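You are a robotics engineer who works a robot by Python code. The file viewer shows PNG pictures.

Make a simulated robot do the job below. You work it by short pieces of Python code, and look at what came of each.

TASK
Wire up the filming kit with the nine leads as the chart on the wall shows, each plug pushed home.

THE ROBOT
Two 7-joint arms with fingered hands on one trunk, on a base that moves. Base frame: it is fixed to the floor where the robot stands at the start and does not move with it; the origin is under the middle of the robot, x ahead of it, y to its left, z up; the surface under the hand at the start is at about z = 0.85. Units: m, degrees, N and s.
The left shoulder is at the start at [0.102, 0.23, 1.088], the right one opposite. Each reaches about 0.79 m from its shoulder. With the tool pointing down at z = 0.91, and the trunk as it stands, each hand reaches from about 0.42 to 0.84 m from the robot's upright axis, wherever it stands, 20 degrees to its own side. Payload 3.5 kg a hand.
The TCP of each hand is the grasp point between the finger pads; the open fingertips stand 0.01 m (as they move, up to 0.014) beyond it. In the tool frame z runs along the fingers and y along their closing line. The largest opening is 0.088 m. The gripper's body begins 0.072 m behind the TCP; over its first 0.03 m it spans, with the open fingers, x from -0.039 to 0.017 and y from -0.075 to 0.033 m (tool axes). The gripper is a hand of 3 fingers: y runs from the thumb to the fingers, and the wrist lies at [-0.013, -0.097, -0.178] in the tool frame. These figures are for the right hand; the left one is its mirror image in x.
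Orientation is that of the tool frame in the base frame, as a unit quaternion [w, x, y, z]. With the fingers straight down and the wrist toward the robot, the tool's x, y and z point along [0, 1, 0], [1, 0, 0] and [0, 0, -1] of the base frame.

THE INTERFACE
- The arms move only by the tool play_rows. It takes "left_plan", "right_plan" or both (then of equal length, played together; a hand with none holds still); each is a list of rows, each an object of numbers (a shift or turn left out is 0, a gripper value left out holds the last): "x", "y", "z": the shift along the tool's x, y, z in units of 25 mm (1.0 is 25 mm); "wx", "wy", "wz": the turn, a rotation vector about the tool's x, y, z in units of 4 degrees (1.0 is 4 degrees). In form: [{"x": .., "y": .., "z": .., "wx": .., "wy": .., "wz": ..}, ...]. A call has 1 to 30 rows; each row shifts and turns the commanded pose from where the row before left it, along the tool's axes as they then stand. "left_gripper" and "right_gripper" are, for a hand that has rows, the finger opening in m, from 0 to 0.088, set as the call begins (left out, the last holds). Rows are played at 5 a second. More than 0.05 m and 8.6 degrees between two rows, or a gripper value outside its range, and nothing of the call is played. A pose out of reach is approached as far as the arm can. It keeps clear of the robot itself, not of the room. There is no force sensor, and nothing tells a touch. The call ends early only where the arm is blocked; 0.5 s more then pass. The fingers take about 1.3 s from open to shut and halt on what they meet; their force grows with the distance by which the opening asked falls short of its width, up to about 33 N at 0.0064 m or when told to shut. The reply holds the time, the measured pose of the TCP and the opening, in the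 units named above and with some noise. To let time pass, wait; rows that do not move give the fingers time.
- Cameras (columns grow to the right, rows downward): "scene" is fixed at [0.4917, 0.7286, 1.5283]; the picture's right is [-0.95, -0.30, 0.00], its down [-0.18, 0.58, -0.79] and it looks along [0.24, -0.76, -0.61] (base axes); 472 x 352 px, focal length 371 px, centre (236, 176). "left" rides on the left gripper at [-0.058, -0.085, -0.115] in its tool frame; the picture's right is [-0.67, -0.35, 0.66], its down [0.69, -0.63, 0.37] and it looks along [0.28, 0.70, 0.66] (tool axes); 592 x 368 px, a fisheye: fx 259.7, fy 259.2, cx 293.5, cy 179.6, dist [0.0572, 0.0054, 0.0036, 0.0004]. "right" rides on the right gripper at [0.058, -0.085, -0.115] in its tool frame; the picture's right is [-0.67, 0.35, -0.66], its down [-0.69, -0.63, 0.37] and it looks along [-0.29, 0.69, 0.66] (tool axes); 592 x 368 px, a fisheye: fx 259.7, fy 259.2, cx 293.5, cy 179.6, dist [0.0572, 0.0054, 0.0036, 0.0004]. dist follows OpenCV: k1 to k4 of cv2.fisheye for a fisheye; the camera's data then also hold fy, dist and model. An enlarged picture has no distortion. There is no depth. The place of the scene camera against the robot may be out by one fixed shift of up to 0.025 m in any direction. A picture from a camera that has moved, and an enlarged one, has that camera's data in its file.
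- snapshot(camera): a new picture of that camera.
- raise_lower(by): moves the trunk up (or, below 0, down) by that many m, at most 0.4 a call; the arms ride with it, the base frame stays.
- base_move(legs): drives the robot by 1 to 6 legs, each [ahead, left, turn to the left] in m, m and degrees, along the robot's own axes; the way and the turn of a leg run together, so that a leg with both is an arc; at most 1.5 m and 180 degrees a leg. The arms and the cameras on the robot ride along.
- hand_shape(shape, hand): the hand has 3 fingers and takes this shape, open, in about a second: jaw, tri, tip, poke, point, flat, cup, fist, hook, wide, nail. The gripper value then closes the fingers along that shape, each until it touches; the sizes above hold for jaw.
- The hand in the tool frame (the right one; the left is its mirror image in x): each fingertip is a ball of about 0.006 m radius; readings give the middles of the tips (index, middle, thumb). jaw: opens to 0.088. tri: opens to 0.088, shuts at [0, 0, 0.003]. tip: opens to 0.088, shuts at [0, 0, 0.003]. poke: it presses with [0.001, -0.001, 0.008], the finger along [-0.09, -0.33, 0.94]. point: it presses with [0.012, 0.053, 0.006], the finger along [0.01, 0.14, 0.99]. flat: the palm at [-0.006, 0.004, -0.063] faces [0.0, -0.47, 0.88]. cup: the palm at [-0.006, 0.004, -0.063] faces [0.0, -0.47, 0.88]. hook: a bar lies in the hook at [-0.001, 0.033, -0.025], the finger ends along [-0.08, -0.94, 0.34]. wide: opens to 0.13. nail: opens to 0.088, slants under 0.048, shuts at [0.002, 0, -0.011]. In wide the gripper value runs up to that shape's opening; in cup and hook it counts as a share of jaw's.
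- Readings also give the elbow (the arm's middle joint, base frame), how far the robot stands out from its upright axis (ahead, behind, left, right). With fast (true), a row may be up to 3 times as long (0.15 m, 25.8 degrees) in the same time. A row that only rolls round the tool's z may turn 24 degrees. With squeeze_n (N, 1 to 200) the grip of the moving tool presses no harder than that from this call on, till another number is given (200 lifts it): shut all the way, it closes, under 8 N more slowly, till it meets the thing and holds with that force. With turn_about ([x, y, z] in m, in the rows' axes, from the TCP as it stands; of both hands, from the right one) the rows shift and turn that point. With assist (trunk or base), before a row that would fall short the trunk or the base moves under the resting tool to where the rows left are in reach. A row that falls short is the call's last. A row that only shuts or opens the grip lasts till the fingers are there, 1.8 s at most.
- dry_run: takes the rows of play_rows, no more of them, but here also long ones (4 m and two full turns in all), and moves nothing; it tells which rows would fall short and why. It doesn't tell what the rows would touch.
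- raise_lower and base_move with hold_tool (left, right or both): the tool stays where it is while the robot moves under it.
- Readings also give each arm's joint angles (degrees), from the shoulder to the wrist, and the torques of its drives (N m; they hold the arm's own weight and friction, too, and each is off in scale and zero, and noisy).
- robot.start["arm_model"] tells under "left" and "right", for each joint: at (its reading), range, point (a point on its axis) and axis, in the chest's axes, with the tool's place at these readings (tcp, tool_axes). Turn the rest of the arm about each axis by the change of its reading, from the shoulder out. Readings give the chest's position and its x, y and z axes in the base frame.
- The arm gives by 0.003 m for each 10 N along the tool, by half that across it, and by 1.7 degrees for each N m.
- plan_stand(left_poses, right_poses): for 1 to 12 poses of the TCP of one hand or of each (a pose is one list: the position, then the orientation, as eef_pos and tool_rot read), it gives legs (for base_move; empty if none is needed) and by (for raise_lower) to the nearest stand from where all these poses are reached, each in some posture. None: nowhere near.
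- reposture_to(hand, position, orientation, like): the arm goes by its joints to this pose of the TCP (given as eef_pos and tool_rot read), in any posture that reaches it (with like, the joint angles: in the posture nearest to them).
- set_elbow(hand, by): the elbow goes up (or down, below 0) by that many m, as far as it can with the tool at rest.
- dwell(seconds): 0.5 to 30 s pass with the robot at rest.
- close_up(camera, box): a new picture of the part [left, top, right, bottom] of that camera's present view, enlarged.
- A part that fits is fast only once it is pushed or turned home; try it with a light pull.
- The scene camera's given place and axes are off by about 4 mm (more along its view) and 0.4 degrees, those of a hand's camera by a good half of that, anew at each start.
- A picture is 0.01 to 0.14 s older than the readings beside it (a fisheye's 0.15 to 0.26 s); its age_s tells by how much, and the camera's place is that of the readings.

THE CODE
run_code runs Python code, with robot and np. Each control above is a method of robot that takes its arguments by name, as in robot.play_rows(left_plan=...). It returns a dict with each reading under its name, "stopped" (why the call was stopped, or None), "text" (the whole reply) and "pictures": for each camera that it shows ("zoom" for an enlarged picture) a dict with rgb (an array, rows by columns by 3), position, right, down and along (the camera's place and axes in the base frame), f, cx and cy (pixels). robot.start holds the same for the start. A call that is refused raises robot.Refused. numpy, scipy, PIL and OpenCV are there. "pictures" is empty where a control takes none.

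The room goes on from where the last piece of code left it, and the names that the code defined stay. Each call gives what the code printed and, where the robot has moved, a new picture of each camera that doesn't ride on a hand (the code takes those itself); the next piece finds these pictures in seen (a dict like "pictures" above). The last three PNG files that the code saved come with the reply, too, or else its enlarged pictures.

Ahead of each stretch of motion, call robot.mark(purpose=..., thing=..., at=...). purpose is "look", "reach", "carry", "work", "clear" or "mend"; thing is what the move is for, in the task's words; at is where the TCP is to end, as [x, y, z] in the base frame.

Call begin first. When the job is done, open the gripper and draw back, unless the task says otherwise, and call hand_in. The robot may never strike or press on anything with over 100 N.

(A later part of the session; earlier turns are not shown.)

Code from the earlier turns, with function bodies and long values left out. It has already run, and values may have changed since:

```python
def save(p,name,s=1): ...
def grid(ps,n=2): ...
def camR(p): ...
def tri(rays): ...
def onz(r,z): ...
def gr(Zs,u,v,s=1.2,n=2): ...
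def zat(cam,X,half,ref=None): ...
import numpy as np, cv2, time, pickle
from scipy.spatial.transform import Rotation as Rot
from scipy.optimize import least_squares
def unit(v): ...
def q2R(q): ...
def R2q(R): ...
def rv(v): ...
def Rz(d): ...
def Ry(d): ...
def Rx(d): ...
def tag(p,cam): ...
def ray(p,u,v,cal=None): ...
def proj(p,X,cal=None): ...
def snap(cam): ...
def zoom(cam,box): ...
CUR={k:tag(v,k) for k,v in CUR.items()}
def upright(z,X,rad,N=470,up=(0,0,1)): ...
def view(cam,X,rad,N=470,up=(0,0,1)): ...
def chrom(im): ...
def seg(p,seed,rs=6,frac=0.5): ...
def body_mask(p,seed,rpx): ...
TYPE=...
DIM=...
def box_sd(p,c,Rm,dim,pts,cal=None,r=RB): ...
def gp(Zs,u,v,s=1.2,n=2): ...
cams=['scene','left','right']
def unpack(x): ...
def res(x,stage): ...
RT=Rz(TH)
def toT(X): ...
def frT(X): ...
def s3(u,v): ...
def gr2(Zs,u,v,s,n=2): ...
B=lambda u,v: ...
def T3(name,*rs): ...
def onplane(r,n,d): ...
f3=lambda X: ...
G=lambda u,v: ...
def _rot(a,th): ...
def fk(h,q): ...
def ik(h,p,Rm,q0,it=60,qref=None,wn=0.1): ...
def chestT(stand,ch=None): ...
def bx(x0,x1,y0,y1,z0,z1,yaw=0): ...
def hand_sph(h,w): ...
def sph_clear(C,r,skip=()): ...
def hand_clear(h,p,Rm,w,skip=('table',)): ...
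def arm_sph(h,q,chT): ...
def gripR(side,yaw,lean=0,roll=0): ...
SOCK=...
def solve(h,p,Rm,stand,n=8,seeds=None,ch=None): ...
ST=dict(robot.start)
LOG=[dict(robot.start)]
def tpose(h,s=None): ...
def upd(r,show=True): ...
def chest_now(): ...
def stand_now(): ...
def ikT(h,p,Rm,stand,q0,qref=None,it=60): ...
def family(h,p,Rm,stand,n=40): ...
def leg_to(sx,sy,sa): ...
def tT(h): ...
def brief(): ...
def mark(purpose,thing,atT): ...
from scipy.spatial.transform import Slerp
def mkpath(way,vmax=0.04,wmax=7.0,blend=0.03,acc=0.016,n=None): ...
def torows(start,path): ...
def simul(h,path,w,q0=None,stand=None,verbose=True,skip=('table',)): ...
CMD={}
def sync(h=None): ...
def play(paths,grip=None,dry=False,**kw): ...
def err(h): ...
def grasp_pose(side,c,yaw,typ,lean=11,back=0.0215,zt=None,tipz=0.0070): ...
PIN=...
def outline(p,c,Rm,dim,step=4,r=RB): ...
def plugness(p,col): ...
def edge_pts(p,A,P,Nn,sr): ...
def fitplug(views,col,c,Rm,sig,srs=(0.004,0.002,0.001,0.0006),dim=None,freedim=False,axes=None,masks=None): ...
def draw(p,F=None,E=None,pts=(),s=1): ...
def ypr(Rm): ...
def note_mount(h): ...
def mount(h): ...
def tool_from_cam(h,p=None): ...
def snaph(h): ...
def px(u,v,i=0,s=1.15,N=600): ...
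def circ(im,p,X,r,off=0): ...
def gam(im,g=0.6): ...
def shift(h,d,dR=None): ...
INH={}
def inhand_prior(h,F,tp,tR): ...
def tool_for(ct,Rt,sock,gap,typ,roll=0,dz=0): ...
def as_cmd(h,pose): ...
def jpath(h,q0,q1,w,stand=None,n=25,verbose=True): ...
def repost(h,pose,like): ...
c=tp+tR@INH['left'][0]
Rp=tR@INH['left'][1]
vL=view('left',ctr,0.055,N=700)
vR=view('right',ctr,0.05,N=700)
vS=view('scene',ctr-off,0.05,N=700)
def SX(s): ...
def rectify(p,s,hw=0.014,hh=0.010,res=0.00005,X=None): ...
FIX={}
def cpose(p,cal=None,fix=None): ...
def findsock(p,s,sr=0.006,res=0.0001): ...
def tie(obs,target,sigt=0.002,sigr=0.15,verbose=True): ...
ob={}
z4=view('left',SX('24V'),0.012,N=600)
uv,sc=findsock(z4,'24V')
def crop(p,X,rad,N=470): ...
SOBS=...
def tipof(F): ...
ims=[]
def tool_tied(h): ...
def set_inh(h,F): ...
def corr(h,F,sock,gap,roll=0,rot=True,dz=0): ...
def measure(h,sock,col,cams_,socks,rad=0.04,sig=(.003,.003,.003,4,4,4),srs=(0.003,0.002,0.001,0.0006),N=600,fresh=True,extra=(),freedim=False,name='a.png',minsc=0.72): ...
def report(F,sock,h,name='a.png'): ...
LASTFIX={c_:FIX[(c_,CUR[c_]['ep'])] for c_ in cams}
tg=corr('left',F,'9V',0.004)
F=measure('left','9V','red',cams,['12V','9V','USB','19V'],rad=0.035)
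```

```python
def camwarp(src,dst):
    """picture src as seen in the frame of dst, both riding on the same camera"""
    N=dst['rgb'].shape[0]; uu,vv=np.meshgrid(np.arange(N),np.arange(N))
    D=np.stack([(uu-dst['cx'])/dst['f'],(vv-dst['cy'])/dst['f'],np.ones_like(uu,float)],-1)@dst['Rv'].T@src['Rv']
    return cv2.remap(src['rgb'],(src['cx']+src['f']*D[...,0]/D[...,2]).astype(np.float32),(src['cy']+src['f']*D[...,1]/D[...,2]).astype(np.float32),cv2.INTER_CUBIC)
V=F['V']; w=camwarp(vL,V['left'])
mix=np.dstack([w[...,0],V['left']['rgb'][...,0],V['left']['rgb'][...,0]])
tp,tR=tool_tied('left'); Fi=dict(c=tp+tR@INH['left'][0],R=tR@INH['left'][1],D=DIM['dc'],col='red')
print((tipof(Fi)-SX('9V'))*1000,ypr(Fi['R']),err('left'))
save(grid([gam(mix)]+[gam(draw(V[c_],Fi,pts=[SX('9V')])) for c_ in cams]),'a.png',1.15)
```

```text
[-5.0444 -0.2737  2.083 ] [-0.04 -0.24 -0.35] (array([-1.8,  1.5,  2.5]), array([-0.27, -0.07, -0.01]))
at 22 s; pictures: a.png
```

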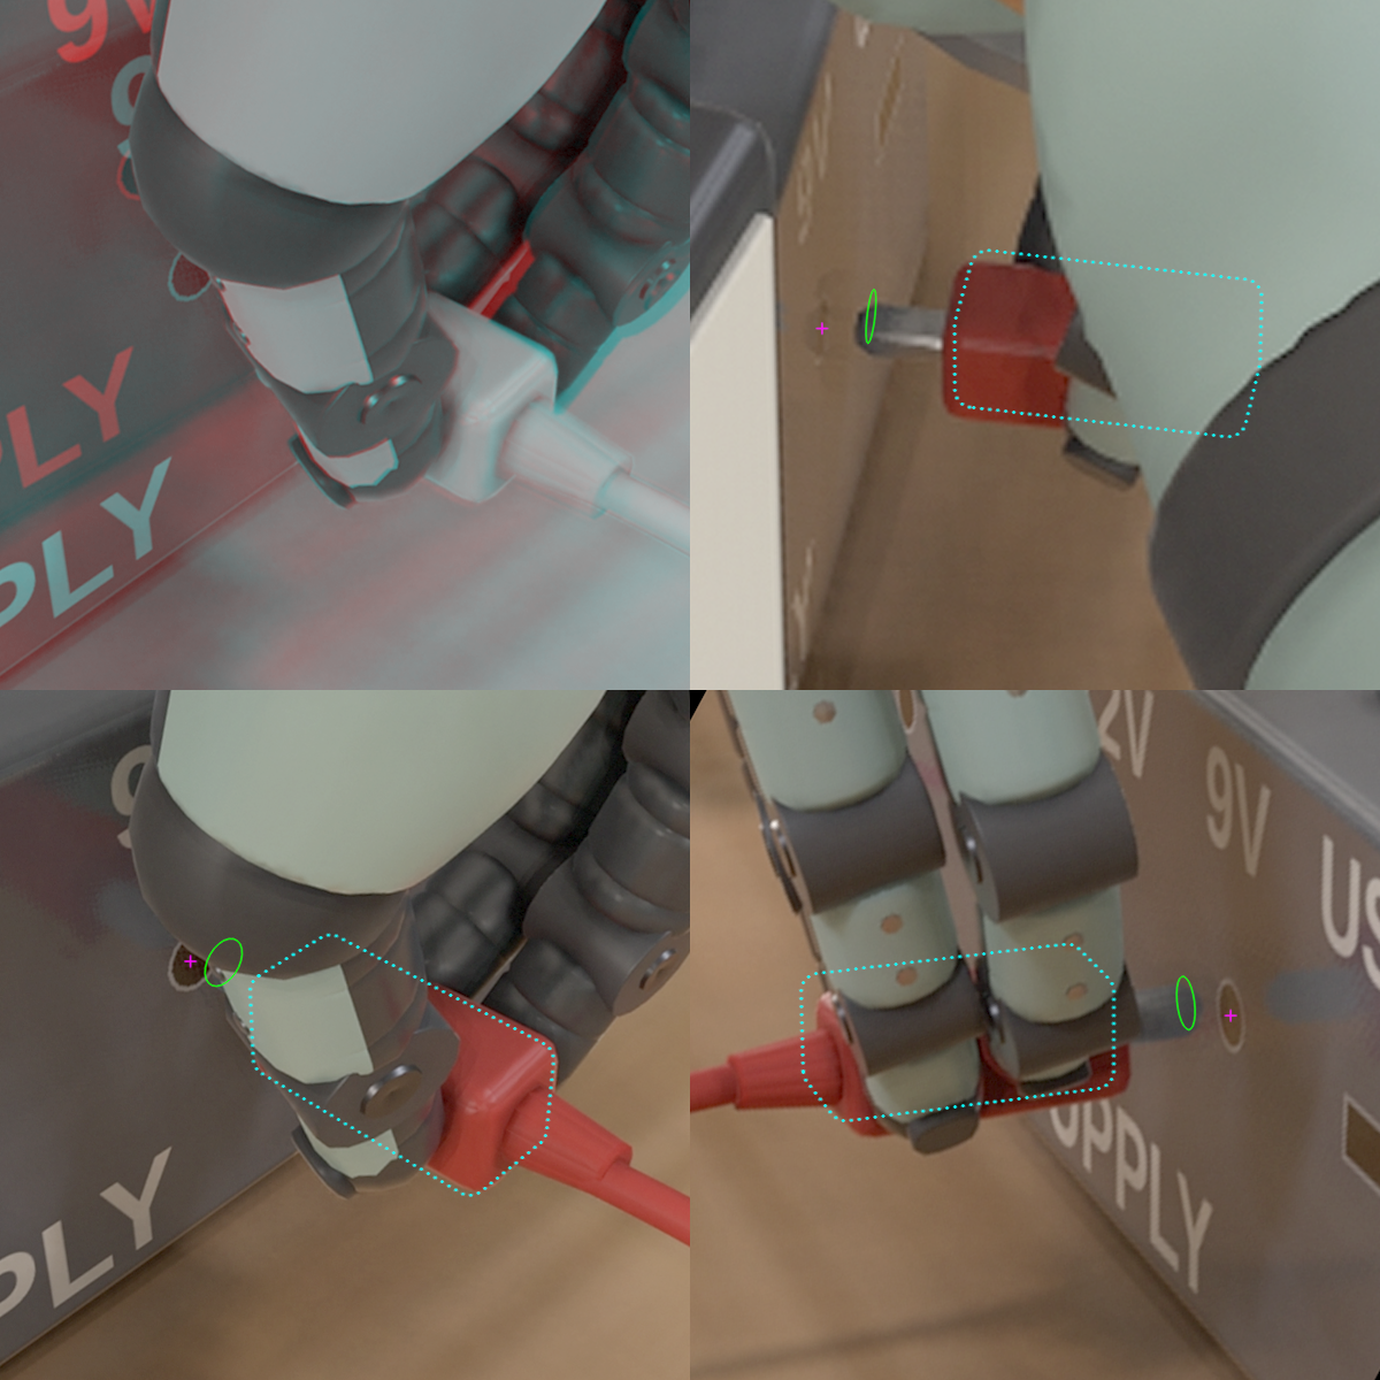

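```python
def joint(views,obs,target,col,c,Rm,sig=(.003,.003,.003,4,4,4),srs=(0.003,0.002,0.001,0.0006,0.0006),freedim=False,clicks=(),wts=None):
    """plug pose and camera shifts together. obs: (picture,socket,uv). clicks: (picture, point in plug frame from the pin's tip, uv)"""
    keys_=sorted({(p['cam'],p['ep']) for p in views}); D0=np.array(DIM[TYPE[col]]); sig=np.r_[sig[:3],np.radians(sig[3:])]
    for k in keys_: FIX.setdefault(k,np.zeros(6))
    x=np.r_[np.zeros(9),np.concatenate([FIX[k][:3] for k in keys_])]; As=[plugness(p,col) for p in views]
    def pose(x):
        for i,k in enumerate(keys_): FIX[k]=np.r_[x[9+3*i:12+3*i],FIX[k][3:]]
        return c+Rm@x[:3],rv(Rm@x[3:6])@Rm,D0+x[6:9]
    sc=[np.linalg.norm(cpose(p)[0]-c)/p['f'] for p in views]; wts=wts or [1]*len(views)
    st_=np.concatenate([[0.004 if k[0]=='scene' else 0.002]*3 for k in keys_])
    for sr in srs:
        cc,RR,D=pose(x); E=[edge_pts(p,A,*outline(p,cc,RR,D,step=max(3,0.0005/s_)),sr/s_) for p,A,s_ in zip(views,As,sc)]; fs=max(sr/4,0.00012)
        def res(x):
            cc,RR,D=pose(x); r=[]
            for p,e,s_,w in zip(views,E,sc,wts):
                if len(e):
                    d=box_sd(p,cc,RR,D,e)*s_; f_=max(fs,0.2*np.linalg.norm(cpose(p)[0]-c)/1500*1.2); r.append(np.sign(d)*np.sqrt(np.log1p((d/f_)**2))*0.6*w)
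            for p,s,uv in obs:
                d=np.linalg.norm(cpose(p)[0]-SX(s)); sg=np.hypot(0.00005+d*0.00012,0.003*np.linalg.norm(SX(s)-SX(target)))
                r.append((proj(p,SX(s))-uv)*d/p['f']/sg)
            for p,X,uv in clicks:
                W=cc+RR@(np.array(X)+[D[0]/2+PIN[TYPE[col]][2],0,0]); r.append((proj(p,W)-uv)*np.linalg.norm(cpose(p)[0]-W)/p['f']/0.0002)
            return np.concatenate(r+[x[:6]/sig,x[6:9]/(0.0005 if freedim else 1e-6),x[9:]/st_])
        s=least_squares(res,x,x_scale=np.r_[[1e-3]*3,[0.03]*3,[1e-3]*(len(x)-6)],max_nfev=20); x=s.x
    cc,RR,D=pose(x); info=[]
    for p,e,s_ in zip(views,E,sc):
        d=box_sd(p,cc,RR,D,e)*s_ if len(e) else np.zeros(1); info.append((len(e),int((np.abs(d)<0.0003).sum()),round(float(np.median(np.abs(d)))*1000,2)))
    C=np.linalg.inv(s.jac.T@s.jac)[:6,:6]; l=D[0]/2+PIN[TYPE[col]][2]; J=np.array([[1,0,0,0,0,0],[0,1,0,0,0,l],[0,0,1,0,-l,0]])
    print('  sigma tip mm',(np.sqrt(np.diag(J@C@J.T))*1000).round(2),'deg',np.degrees(np.sqrt(np.diag(C)[3:])).round(1),'fix',{k[0]:(FIX[k][:3]*1000).round(1).tolist() for k in keys_})
    return dict(c=cc,R=RR,D=D,E=E,info=info,x=x,views=views,col=col,obs=obs)
eps={(c_,CUR[c_]['ep']) for c_ in cams}; obs=[o for o in SOBS if (o[0]['cam'],o[0]['ep']) in eps]
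for c_,s in (('scene','9V'),('left','9V')):
    uv,sc=findsock(V[c_],s,sr=0.003); print(c_,uv-proj(V[c_],SX(s)),sc)
F=joint([V[c_] for c_ in cams],obs,'9V','red',Fi['c']+[0.0015,0,-0.0015],Fi['R']); F['V']=V; report(F,'9V','left')
F2=joint([V[c_] for c_ in ('scene','right')],obs,'9V','red',Fi['c']+[0.0015,0,-0.0015],Fi['R']); F2['V']=V; report(F2,'9V','left','b.png')
```

```text
scene [-0.2553 -0.9805] 0.6354254484176636
left [ 4.1068 -2.8636] 0.5862082242965698
  sigma tip mm [0.12 0.28 0.15] deg [1.5 0.3 0.5] fix {'left': [2.9, 0.9, -1.6], 'right': [0.4, 0.8, 0.1], 'scene': [0.3, -1.8, 0.6]}
tip-socket mm [-3.58  0.51  1.11] ypr [ 3.33 -0.96 -0.02] [(76, 72, 0.06), (57, 55, 0.05), (61, 59, 0.04)] D [29.9 12.7 12.2] in tool [ 5.2 -1.1  3.7] [  -7.2   -11.12 -175.56]
  sigma tip mm [0.13 0.3  0.18] deg [2.  0.4 0.6] fix {'right': [0.1, -0.1, 0.4], 'scene': [-0.0, 0.5, 2.0]}
tip-socket mm [-3.53  0.62  1.  ] ypr [ 2.47 -1.28 -0.8 ] [(76, 72, 0.05), (61, 60, 0.05)] D [29.9 12.7 12.2] in tool [ 5.1 -1.6  3.9] [  -6.31  -10.86 -176.53]
at 22 s; pictures: a.png, b.png
```

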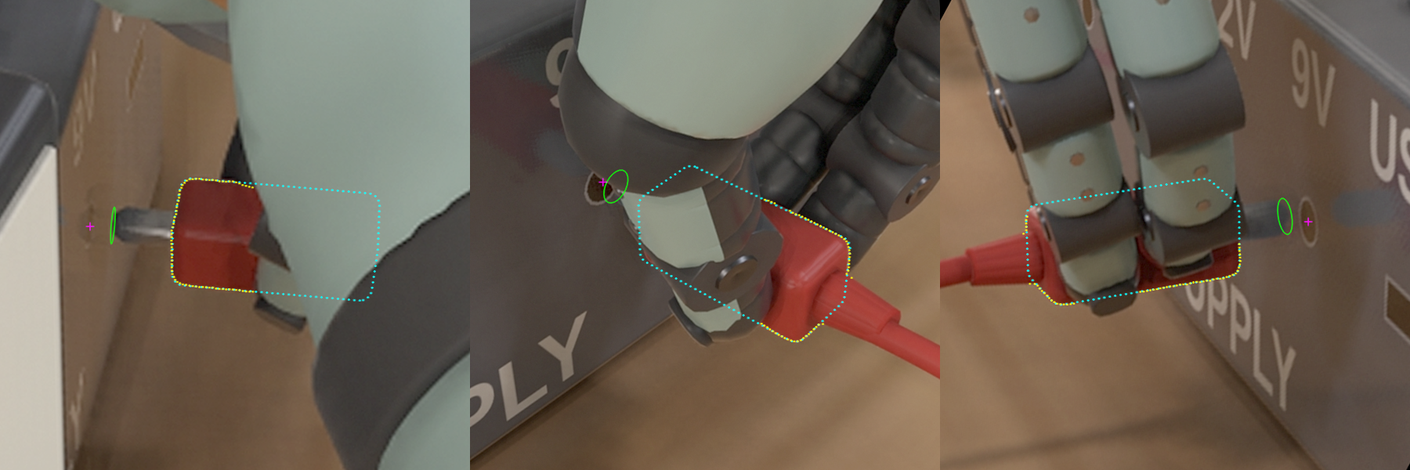

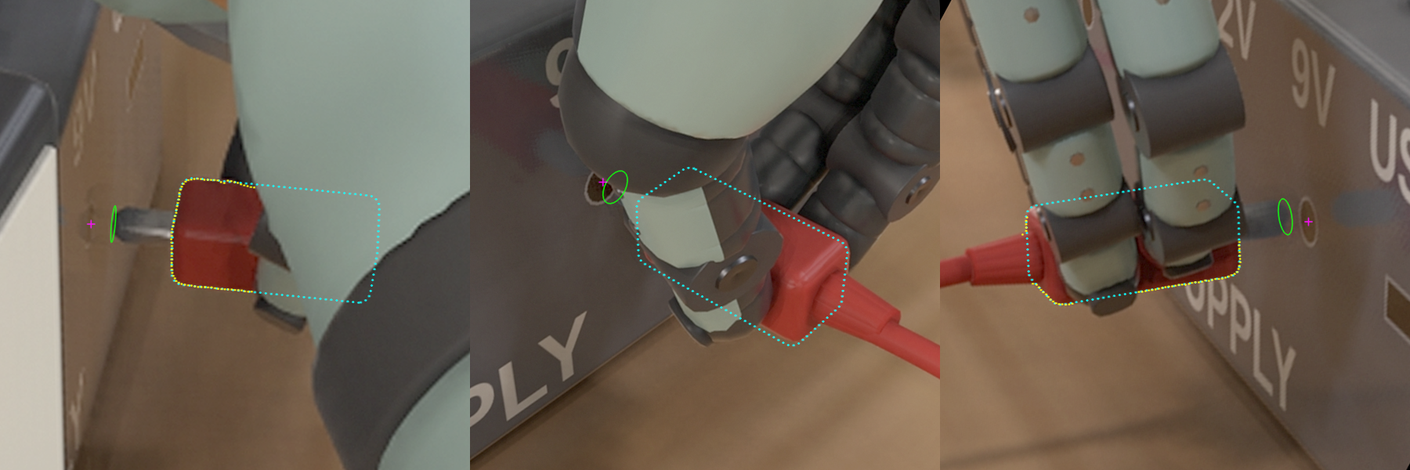

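```python
for l in LOG[-7:]:
    print(l['clock'],l['left_width'],(np.array(l['left_fingertips'])*1000).round(1).tolist(),'|',l['right_width'],(np.array(l['right_fingertips'])*1000).round(1).tolist())
```

```text
8.7 0.0391 [[-4.5, 26.3, 3.1], [8.4, 25.8, 2.3], [0.4, -27.1, 2.4]] | 0.0392 [[4.7, 26.3, 3.0], [-9.6, 26.5, 2.6], [0.4, -27.0, 2.2]]
10.2 0.0346 [[-5.6, 22.3, 2.5], [9.0, 23.3, 2.4], [0.3, -23.5, 2.7]] | 0.0339 [[4.8, 23.2, 3.0], [-8.9, 23.6, 3.9], [0.0, -24.5, 2.9]]
11.7 0.0087 [[-5.2, 13.3, 3.6], [9.3, 9.8, 3.6], [-1.5, -13.6, 2.9]] | 0.0111 [[4.5, 13.3, 3.6], [-9.1, 10.0, 3.1], [-0.1, -14.1, 3.5]]
13.2 0.0065 [[-4.2, 9.1, 2.8], [9.2, 10.1, 2.8], [0.8, -10.5, 2.6]] | 0.0072 [[4.4, 8.1, 3.4], [-9.6, 8.9, 2.4], [0.2, -11.2, 2.1]]
17.5 0.0056 [[-7.0, 8.3, 2.8], [11.4, 9.2, 1.8], [1.3, -11.3, 2.6]] | 0.0072 [[4.1, 7.8, 3.1], [-9.6, 8.9, 2.4], [0.2, -11.2, 2.1]]
20.1 0.0059 [[-5.6, 8.9, 3.8], [9.3, 6.3, 1.9], [-2.0, -11.5, 2.1]] | 0.0061 [[5.0, 7.7, 3.4], [-9.0, 9.2, 2.1], [1.4, -10.6, 2.6]]
22.1 0.0064 [[-3.9, 9.3, 2.6], [8.6, 8.1, 1.9], [-0.9, -10.4, 2.2]] | 0.0064 [[5.0, 7.7, 3.4], [-9.0, 9.2, 2.1], [1.4, -10.6, 2.6]]
at 22 s; pictures: none, as the robot has not moved
```

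```python
PIN['dc']=(0.0055,0.0055,0.0091)
def measure(h,sock,col,cams_,socks,rad=0.035,sig=(.003,.003,.003,4,4,4),srs=(0.003,0.002,0.001,0.0006,0.0006),N=600,fresh=True,freedim=False,name='a.png',minsc=0.72,init=None,d0=(0,0,0)):
    if fresh:
        for c_ in cams_:
            snaph(c_) if c_!='scene' else snap(c_)
    V={};obs=[]
    for c_ in cams_:
        key=(c_,CUR[c_]['ep'])
        if key not in FIX and c_ in LASTFIX: FIX[key]=LASTFIX[c_]*np.array([1,1,1,0,0,0])
    tp,tR=tool_tied(h); c=tp+tR@INH[h][0] if init is None else init[0]
    ctr=(c-Rz(SOCK[sock][2])[:,0]*0.015+SX(sock))/2; rad=max(rad,np.linalg.norm(c-SX(sock))/2+0.018)
    for c_ in cams_:
        v=view(c_,ctr,rad,N=N)
        if v is None: print('  no view',c_); continue
        ob=[];ms=[]
        for s in socks:
            q=proj(v,SX(s)); m=0.009*v['f']/np.linalg.norm(cpose(v)[0]-ctr)
            p=v if (m<q[0]<N-m and m<q[1]<N-m) else view(c_,SX(s),0.016,N=400)
            if p is None: continue
            uv,sc=findsock(p,s,sr=0.006 if c_!='scene' else 0.010)
            if sc>(minsc if c_!='scene' else minsc-0.1): ob.append((p,s,uv))
            else: ms.append((s,round(sc,2)))
        if ms: print('  miss',c_,ms)
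        if ob:
            f=tie(ob,sock,sigt=0.002 if c_!='scene' else 0.004); SOBS.extend(ob); obs+=ob
        else: print('  NOT TIED',c_)
        V[c_]=v
    tp,tR=tool_tied(h); c=tp+tR@INH[h][0]; Rp=tR@INH[h][1]
    if init is not None: c,Rp=init
    F=joint(list(V.values()),obs,sock,col,c+d0,Rp,sig,srs,freedim); F['V']=V; report(F,sock,h,name)
    for c_ in V: LASTFIX[c_]=FIX[(c_,CUR[c_]['ep'])]
    return F
F=joint([V[c_] for c_ in cams],obs,'9V','red',F['c'],F['R'],srs=(0.001,0.0006)); set_inh('left',F)
for c_ in cams: LASTFIX[c_]=FIX[(c_,CUR[c_]['ep'])]
t1=corr('left',F,'9V',0.003); t2=corr('left',F,'9V',-0.0045)
mark('work','red plug into SUPPLY 9V',t2[0])
def line(a,b,n):
    sl=Slerp([0,1],Rot.from_matrix([a[1],b[1]])); return [(a[0]+(b[0]-a[0])*u,sl(u).as_matrix()) for u in np.arange(1,n+1)/n]
r=play({'left':line(CMD['left'],t1,2)+[t1]+line(t1,t2,4)}); print(err('left'),ST['left_joint torques'],LOG[-2]['left_joint torques'])
F=measure('left','9V','red',cams,['12V','USB','19V'])
```

```text
sigma tip mm [0.13 0.27 0.16] deg [1.5 0.3 0.5] fix {'left': [2.9, 0.9, -1.6], 'right': [0.4, 0.8, 0.0], 'scene': [0.3, -1.9, 0.5]}
(array([-2.3,  0.4,  2.5]), array([-0.22,  0.2 ,  0.08])) [10.81, 4.34, 5.04, -1.3, -0.98, 0.61, -0.19] [10.29, 4.61, 5.14, -0.65, 0.12, 0.38, -0.01]
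  miss scene [('12V', 0.36), ('USB', 0), ('19V', 0.21)]
  NOT TIED scene
  miss left [('USB', 0)]
  tie left ['12V', '19V'] [ 0.4  2.1 -1.2] [0.02 0.01 0.03] res [-0.1 -0.   0.1  0.2]
  miss right [('12V', 0.37), ('19V', 0.51)]
  tie right ['USB'] [ 0.4 -0.2 -0. ] [-0.   -0.01 -0.02] res [0. 0.]
  sigma tip mm [0.2  0.45 0.23] deg [1.1 0.4 0.6] fix {'left': [-0.1, 2.3, -0.8], 'right': [0.8, 0.4, -0.2], 'scene': [-0.0, -1.2, 1.3]}
tip-socket mm [2.88 0.31 0.22] ypr [-1.26  0.35  0.56] [(42, 42, 0.04), (59, 59, 0.05), (59, 59, 0.05)] D [29.9 12.7 12.2] in tool [ 7.5 -1.3  4.3] [  -6.01  -11.35 -175.14]
at 25 s; pictures: scene, a.png
```

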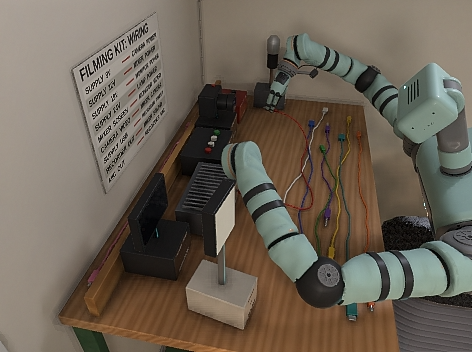

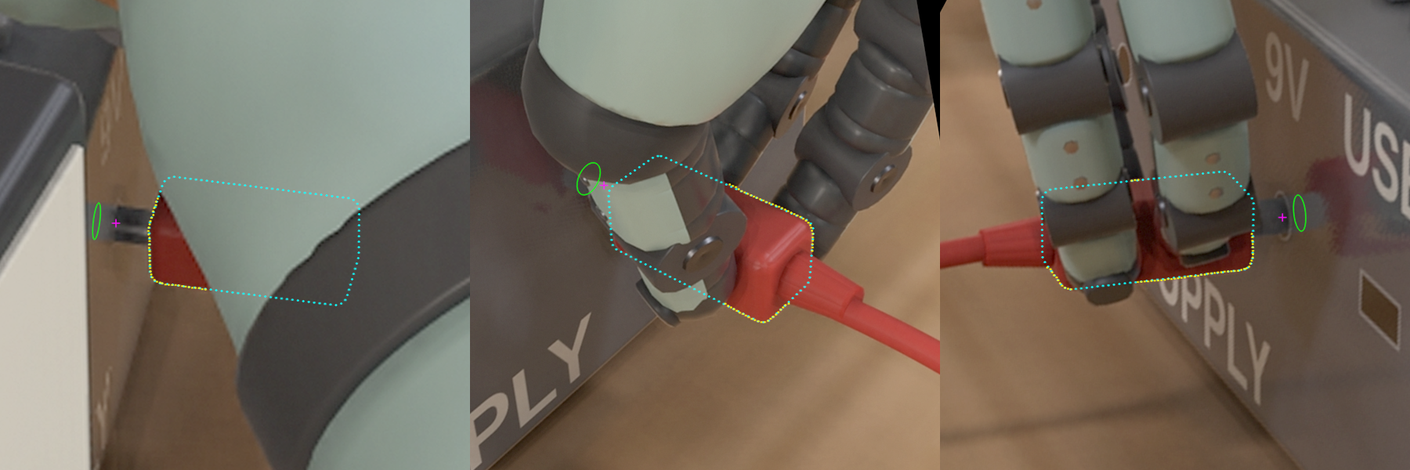

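```python
set_inh('left',F); a=CMD['left']; t3=(a[0]+[0.0087,0,0],a[1])
r=play({'left':line(a,t3,5)+[t3]}); print(err('left'),ST['left_joint torques'])
F=measure('left','9V','red',cams,['12V','USB','19V'])
```

```text
(array([-2.7,  1. ,  3.8]), array([-0.21,  0.19, -0.03])) [10.46, 5.66, 4.97, -1.93, -1.8, 0.7, -0.27]
  miss scene [('12V', 0), ('USB', 0), ('19V', 0.19)]
  NOT TIED scene
  miss left [('USB', 0)]
  tie left ['12V', '19V'] [2.1 3.  0.1] [ 0.03 -0.02  0.04] res [-0.1 -0.  -0.  -0. ]
  miss right [('12V', 0.44), ('19V', 0)]
  tie right ['USB'] [ 0.5 -0.3 -0.2] [-0.01 -0.   -0.02] res [0. 0.]
  sigma tip mm [0.24 0.68 0.36] deg [3.1 0.5 1.1] fix {'left': [2.2, 3.0, 0.1], 'right': [0.4, -0.4, -0.2], 'scene': [2.4, -0.9, 1.6]}
tip-socket mm [14.35  0.09  0.01] ypr [-1.56  0.69 -0.83] [(34, 26, 0.08), (25, 23, 0.07), (51, 42, 0.05)] D [29.9 12.7 12.2] in tool [ 8.2 -1.3  5.2] [  -5.76  -11.68 -176.57]
at 26 s; pictures: scene, a.png
```

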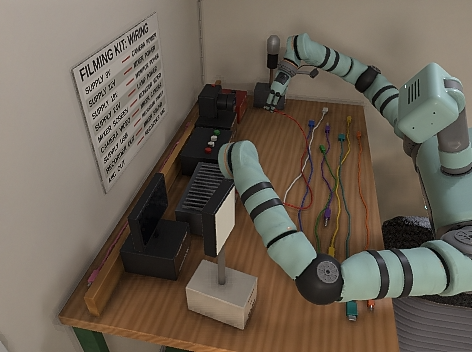

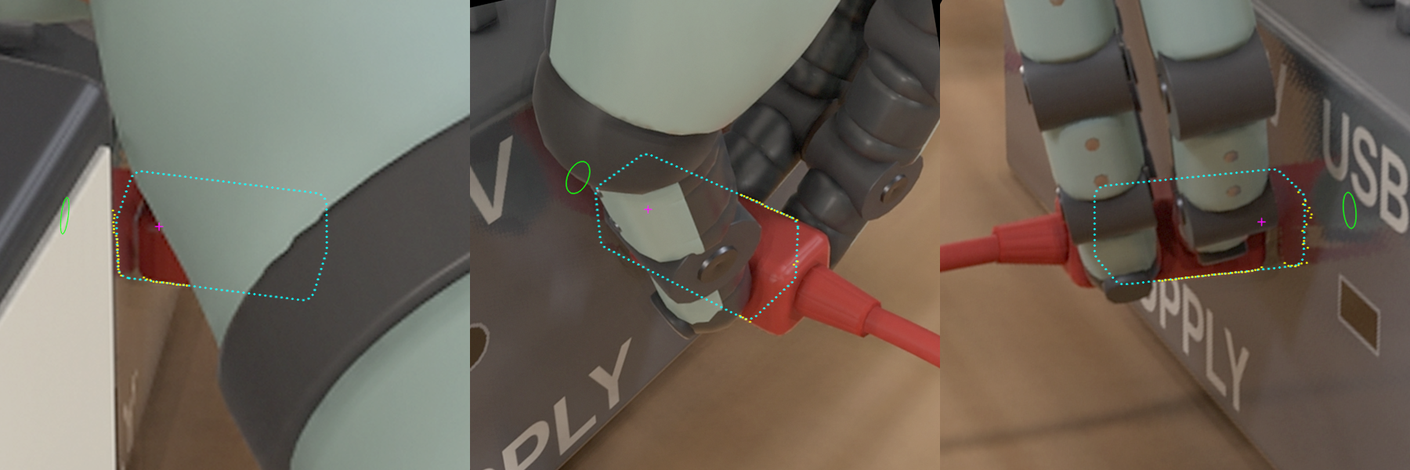

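```python
V=F['V']; F=joint([V['left'],V['right']],F['obs'],'9V','red',F['c']-[0.006,0,0],F['R'],srs=(0.0015,0.001,0.0006,0.0006)); F['V']=V; report(F,'9V','left')
a=view('right',SX('9V'),0.014,N=600); b=view('scene',SX('9V'),0.016,N=600)
save(grid([gam(a['rgb'],0.55),gam(b['rgb'],0.55)]),'b.png',1.1); print(ST['left_fingertips'],ST['left_width'])
```

```text
sigma tip mm [0.19 0.44 0.21] deg [1.4 0.3 0.6] fix {'left': [1.6, 3.3, 0.6], 'right': [0.6, -0.2, -0.3]}
tip-socket mm [ 8.42 -0.06  0.23] ypr [-2.15  0.75  0.09] [(63, 60, 0.03), (60, 59, 0.03)] D [29.9 12.7 12.2] in tool [ 3.  -0.4  4.5] [  -5.16  -11.78 -175.76]
[[-0.0066, 0.0088, 0.004], [0.0076, 0.008, 0.0013], [-0.0023, -0.0106, 0.0019]] 0.0053
at 26 s; pictures: a.png, b.png
```

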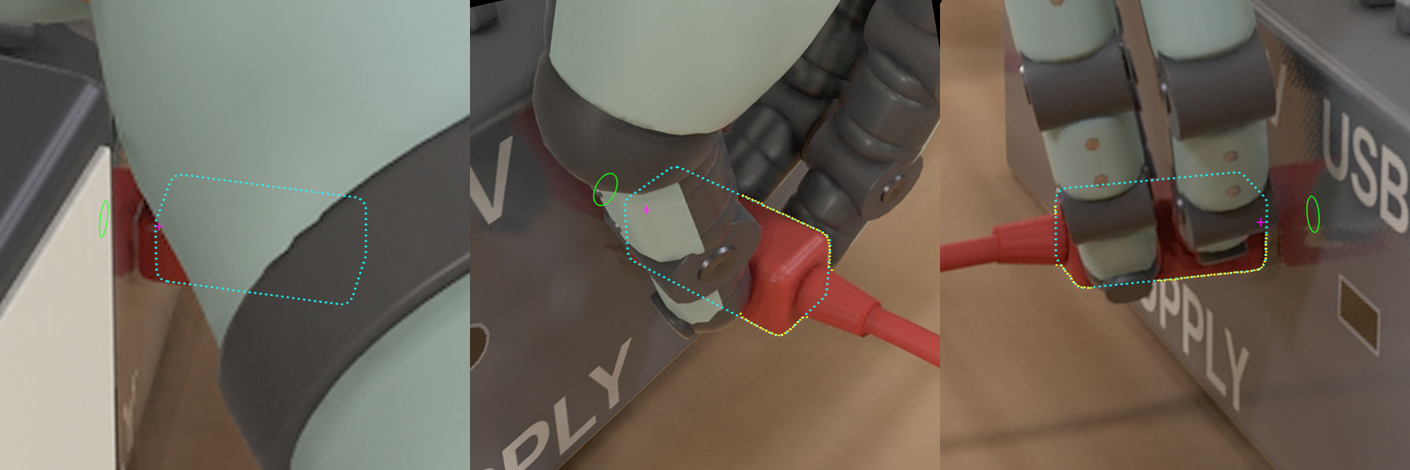

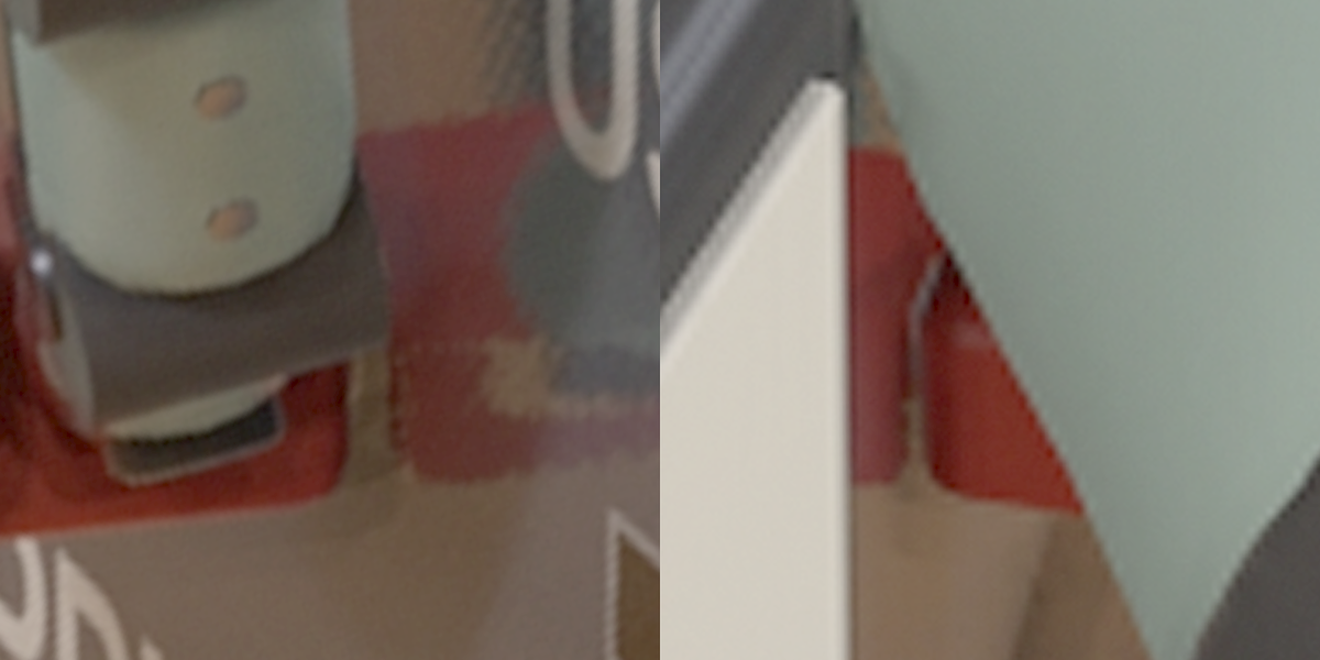

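```python
def force(h,ref,now=None):
    now=now or ST; q=np.radians(now[h+'_joint angles']); pp,RR,P,A=fk(h,q); J=np.cross(A,pp-P); dt=np.array(now[h+'_joint torques'])-np.array(ref[h+'_joint torques'])
    w=np.array([1,1,1,1.5,3,3,3.]); f=np.linalg.lstsq(J*w[:,None],dt*w,rcond=None)[0]
    return (RT.T@np.array(now['chest axes']).T@f).round(1)
REF=LOG[-3]; print(force('left',REF,LOG[-2]),force('left',REF))
set_inh('left',F); a=CMD['left']; t3=(a[0]+[0.0025,0,0],a[1])
r=play({'left':line(a,t3,2)+[t3]}); print(err('left'),ST['left_joint torques'],force('left',REF))
F=measure('left','9V','red',['left','right'],['12V','USB','19V'],srs=(0.002,0.001,0.0006,0.0006),d0=np.array([-0.002,0,0]))
snap('scene'); a=view('right',SX('9V'),0.014,N=600); b=view('scene',SX('9V'),0.016,N=600)
save(grid([gam(a['rgb'],0.55),gam(b['rgb'],0.55)]),'b.png',1.1); print(ST['left_fingertips'],ST['left_width'])
```

```text
[ 6.3 -2.5 -0.8] [10.4 -2.1 -1. ]
(array([-5.7, -0.3,  2.6]), array([-0.21,  0.19, -0.03])) [10.85, 6.32, 5.41, -3.81, -3.23, 0.76, -0.51] [19.1 -3.  -1.2]
  miss left [('USB', 0.38)]
  tie left ['12V', '19V'] [ 1.6  2.6 -0.7] [ 0.03 -0.01  0.04] res [-0.2  0.   0.1  0. ]
  miss right [('12V', 0.45), ('19V', 0.34)]
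  tie right ['USB'] [0.4 0.1 0.6] [ 0.02 -0.02 -0.01] res [ 0. -0.]
  sigma tip mm [0.18 0.3  0.18] deg [1.4 0.2 0.4] fix {'left': [1.3, 2.8, -0.4], 'right': [0.3, -0.4, 0.9]}
tip-socket mm [ 8.82 -0.07  0.17] ypr [-1.26  1.14 -0.56] [(65, 65, 0.03), (64, 63, 0.04)] D [29.9 12.7 12.2] in tool [ 2.8 -0.2  4.6] [  -6.19  -12.16 -176.18]
[[-0.0066, 0.0088, 0.004], [0.0076, 0.008, 0.0013], [-0.0023, -0.0106, 0.0019]] 0.0049
at 27 s; pictures: scene, a.png, b.png
```

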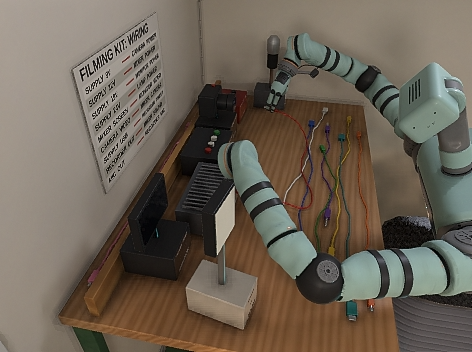

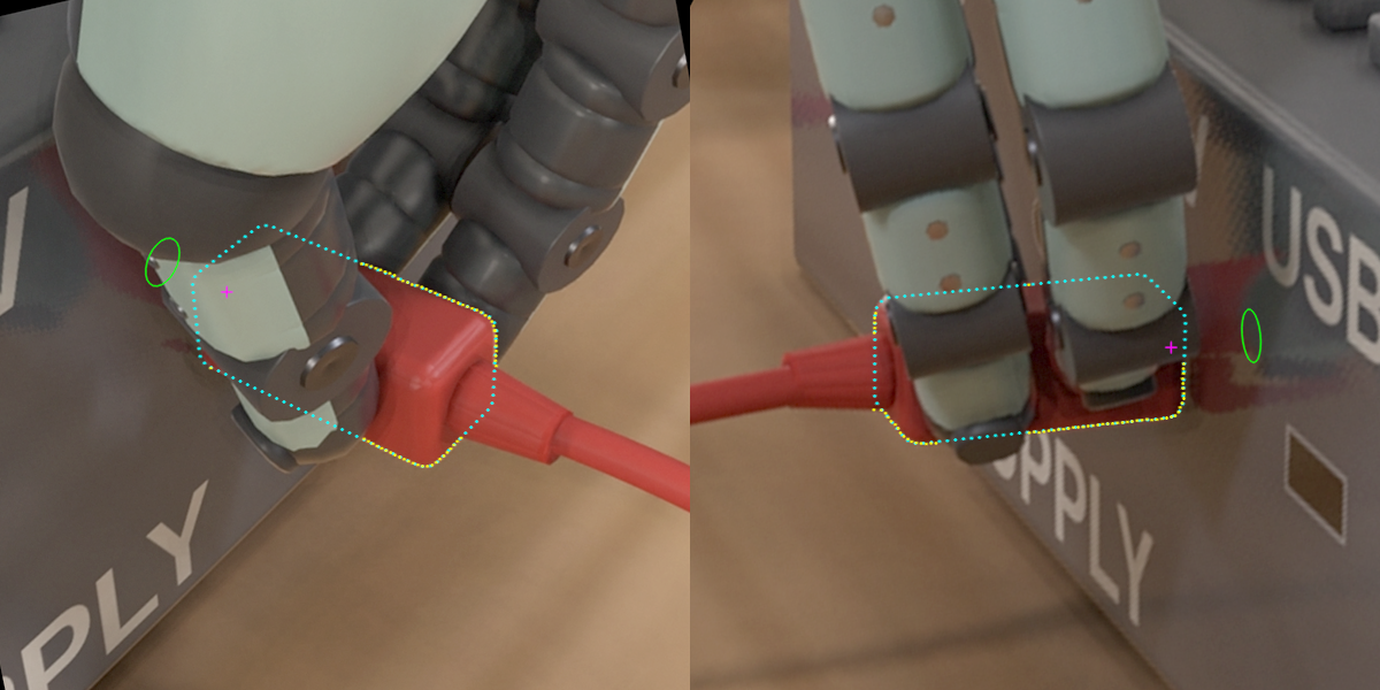

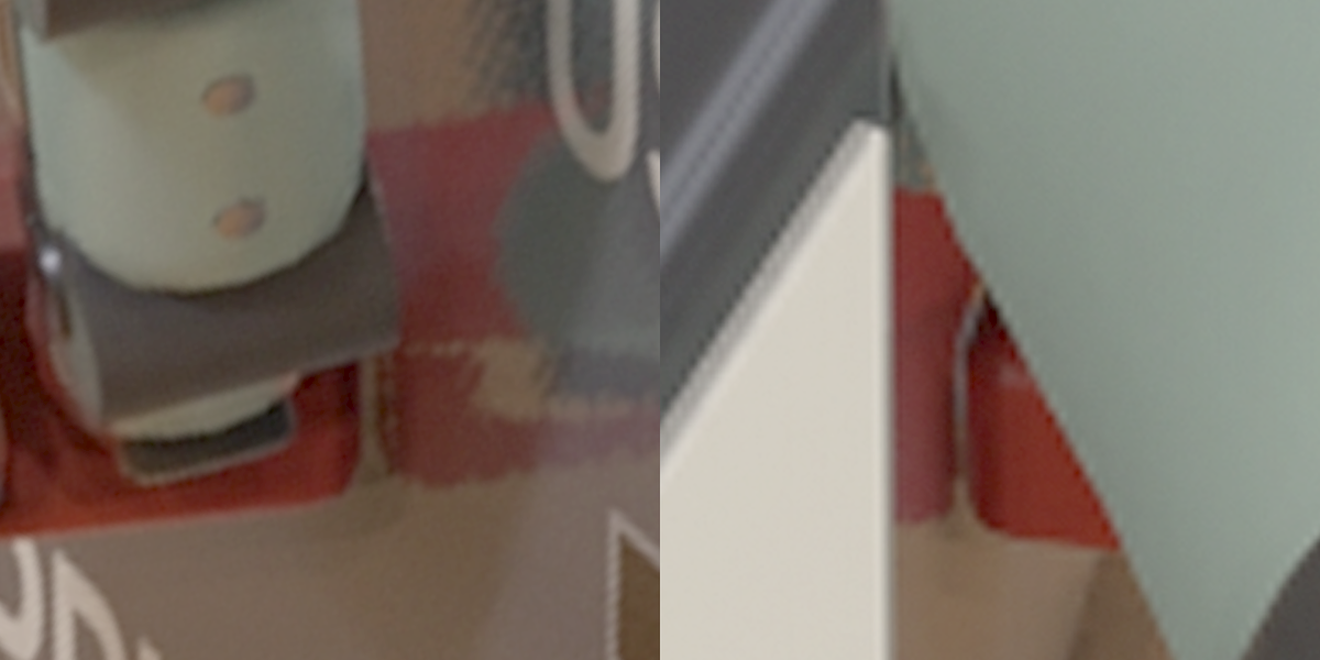

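```python
set_inh('left',F); Fhome=F; a=CMD['left']; t4=(a[0]+[-0.0088,0,0],a[1])
mark('work','red plug in SUPPLY 9V, light pull',t4[0])
r=play({'left':line(a,t4,3)+[t4]}); print(err('left'),ST['left_joint torques'],force('left',REF))
F=measure('left','9V','red',['left','right'],['12V','USB','19V'],srs=(0.002,0.001,0.0006,0.0006),init=(Fhome['c'],Fhome['R']))
```

```text
(array([1.3, 0.7, 2.7]), array([-0.23,  0.2 ,  0.19])) [9.97, 3.13, 4.57, 0.94, 1.2, 0.43, 0.08] [-5.9 -0.9 -0.8]
  miss left [('USB', 0)]
  tie left ['12V', '19V'] [ 1.6  2.1 -0.4] [ 0.02 -0.01  0.03] res [-0.2 -0.   0.1  0.1]
  miss right [('12V', 0.44), ('19V', 0.38)]
  tie right ['USB'] [ 0.4 -0.4 -0.5] [-0.03  0.   -0.02] res [0. 0.]
  sigma tip mm [0.18 0.35 0.22] deg [1.4 0.4 0.5] fix {'left': [1.4, 2.3, -0.2], 'right': [0.4, -0.4, -0.5]}
tip-socket mm [ 8.79 -0.07  0.23] ypr [-2.5  -0.56  0.86] [(61, 59, 0.04), (58, 57, 0.03)] D [29.9 12.7 12.2] in tool [ 4.9 -0.2  4.7] [  -4.54  -10.76 -175.17]
at 28 s; pictures: scene, a.png
```

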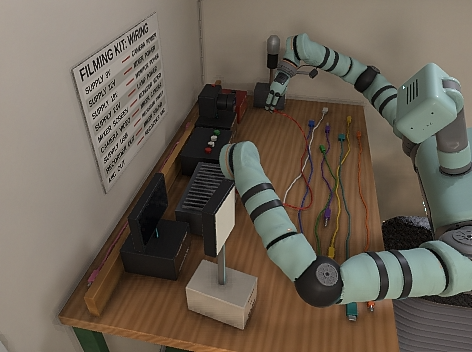

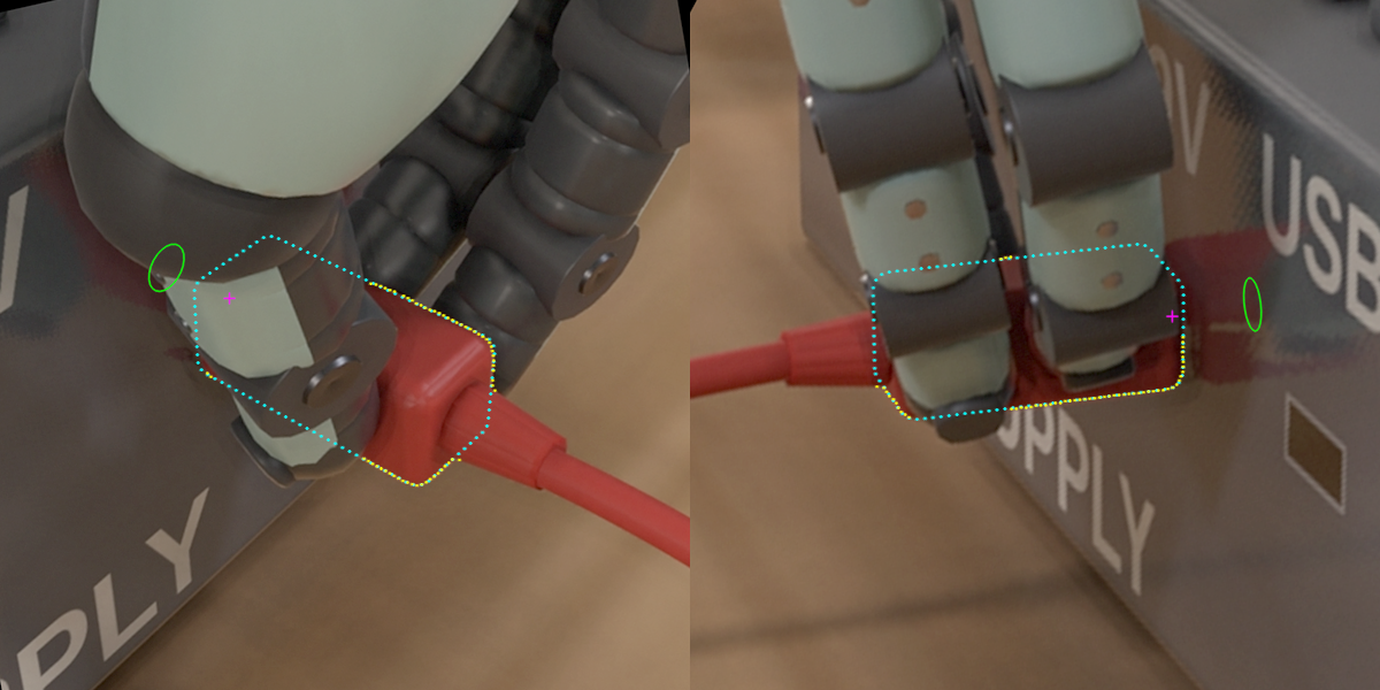

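```python
def inhand_multi(h,col,cams_,rad=0.035,N=600,name='a.png'):
    """in-hand pose from several cameras, with no socket near: camera shifts are free, the turn is what counts"""
    for c_ in cams_: snaph(c_) if c_!='scene' else snap(c_)
    for c_ in cams_:
        key=(c_,CUR[c_]['ep'])
        if c_==h: FIX[key]=np.zeros(6)
        elif key not in FIX and c_ in LASTFIX: FIX[key]=LASTFIX[c_]*np.array([1,1,1,0,0,0])
    tp,tR=tool_tied(h); c=tp+tR@INH[h][0]; Rp=tR@INH[h][1]
    V={c_:view(c_,c,rad,N=N) for c_ in cams_}; V={k:v for k,v in V.items() if v is not None}
    F=joint(list(V.values()),[],None,col,c,Rp,(.002,.002,.002,5,5,5),srs=(0.004,0.003,0.002,0.001,0.0006,0.0006)); F['V']=V
    tp,tR=tool_tied(h); print(F['c'],ypr(F['R']),F['info'],'in tool',(tR.T@(F['c']-tp)*1000).round(1),ypr(tR.T@F['R']))
    ims=[gam(draw(v,F,e),0.65) for v,e in zip(F['views'],F['E'])]; n=len(ims); save(grid(ims,n),name,min(1.15,1410/(n*N))); return F
print(INH['right'][0],ypr(INH['right'][1]))
INH['right']=(np.array([-0.0053,0,0.0045]),Rot.from_euler('ZYX',[180,-12,180],degrees=True).as_matrix())
Fr=inhand_multi('right','red',cams)
```

```text
[-0.0061 -0.0003  0.0065] [177.69 -14.99 177.92]
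  sigma tip mm [1.14 1.27 1.14] deg [0.8 0.2 0.6] fix {'left': [1.3, 2.2, 0.9], 'right': [0.3, 0.6, -1.0], 'scene': [-1.2, -0.8, 2.8]}
[ 0.6802 -0.4145  0.9597] [-18.    -4.2    0.18] [(45, 44, 0.08), (86, 80, 0.06), (64, 60, 0.03)] in tool [-4.9 -3.4  3.9] [-179.37  -10.83  177.08]
at 28 s; pictures: a.png
```

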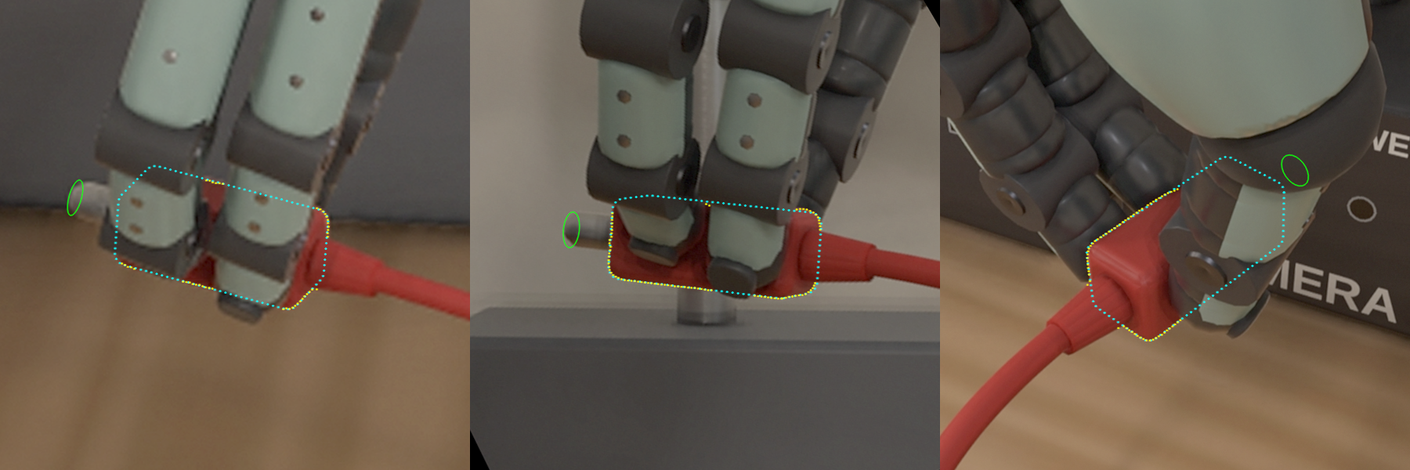

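```python
set_inh('right',Fr)
def release_path(h,up=0.06,back=0.025,yaw=0,relax=0.0015):
    a=CMD[h]; e=Rz(yaw)[:,0]; b=(a[0]+e*relax,a[1])
    return [b]*4+mkpath([b,(b[0]+[0,0,0.03]-e*0.002,b[1]),(b[0]+[0,0,up]-e*back,b[1])],vmax=0.025,acc=0.008,blend=0.02)
pl_=release_path('left')
tg=corr('right',Fr,'camPOWER',0.010)
pr_=mkpath([CMD['right'],(tg[0]+[-0.025,0,0.012],tg[1]),tg],vmax=0.025,acc=0.008,n=len(pl_))
simul('right',pr_+[(tg[0]+[0.022,0,0],tg[1])],0.01); simul('left',pl_,0.024)
mark('carry','red lead to CAMERA POWER',tg[0])
r=play({'left':pl_,'right':pr_},{'left':0.024}); brief()
F=measure('right','camPOWER','red',cams,['camPOWER','camVIDEO','recPOWER'][:2])
a=view('right',SX('9V'),0.03,N=500); b=view('scene',SX('9V')-[0.015,0,0],0.03,N=500); c=view('left',SX('9V')-[0.015,0,0],0.03,N=500)
save(grid([gam(x['rgb']) for x in (a,b,c) if x],3),'b.png',0.9)
```

```text
right 11 rows; hand (0.0022, 'camB', 12, 10) arm (0.0487, 'table', 2, 9) ikerr 0.0001 margin (11, 5, 6) q [ 108.   58.  -50.   38.  152. -116.  -45.] elbow [ 0.483 -0.493  0.985]
left 10 rows; hand (0.0079, 'supply', 12, 0) arm (0.0381, 'table', 2, 0) ikerr 0.0002 margin (25, 5, 8) q [112.  52. -48.  81. 139. -96. -14.] elbow [0.498 0.23  0.992]
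t 30.3 stand [ 0.059 -0.117  0.13 ] chest [0.1708, -0.0978, 0.9517]
  left [ 0.6739 -0.0676  0.9559] w 0.0249 q [111.2, 52.4, -47.6, 82.0, 139.0, -95.8, -12.8] elbow [0.492 0.238 0.995]
  right [ 0.7558 -0.4067  0.8942] w 0.0062 q [102.4, 65.4, -47.6, 53.3, 152.0, -111.0, -40.8] elbow [ 0.459 -0.527  0.979]
  miss scene [('camPOWER', 0), ('camVIDEO', 0.23)]
  NOT TIED scene
  miss left [('camPOWER', 0.31), ('camVIDEO', 0.33)]
  NOT TIED left
  miss right [('camPOWER', 0.31), ('camVIDEO', 0)]
  NOT TIED right
  sigma tip mm [1.69 2.02 2.07] deg [1.8 2.2 2. ] fix {'left': [0.0, -0.0, -0.0], 'right': [-0.6, -0.4, -0.3], 'scene': [0.0, 0.0, 0.0]}
tip-socket mm [-8.94  1.2  -0.37] ypr [ 5.78  1.53 -3.14] [(0, 1, 0.0), (0, 1, 0.0), (69, 61, 0.06)] D [29.9 12.7 12.2] in tool [-7.3 -2.5  3.9] [174.65 -12.39 175.18]
at 31 s; pictures: scene, a.png, b.png
```

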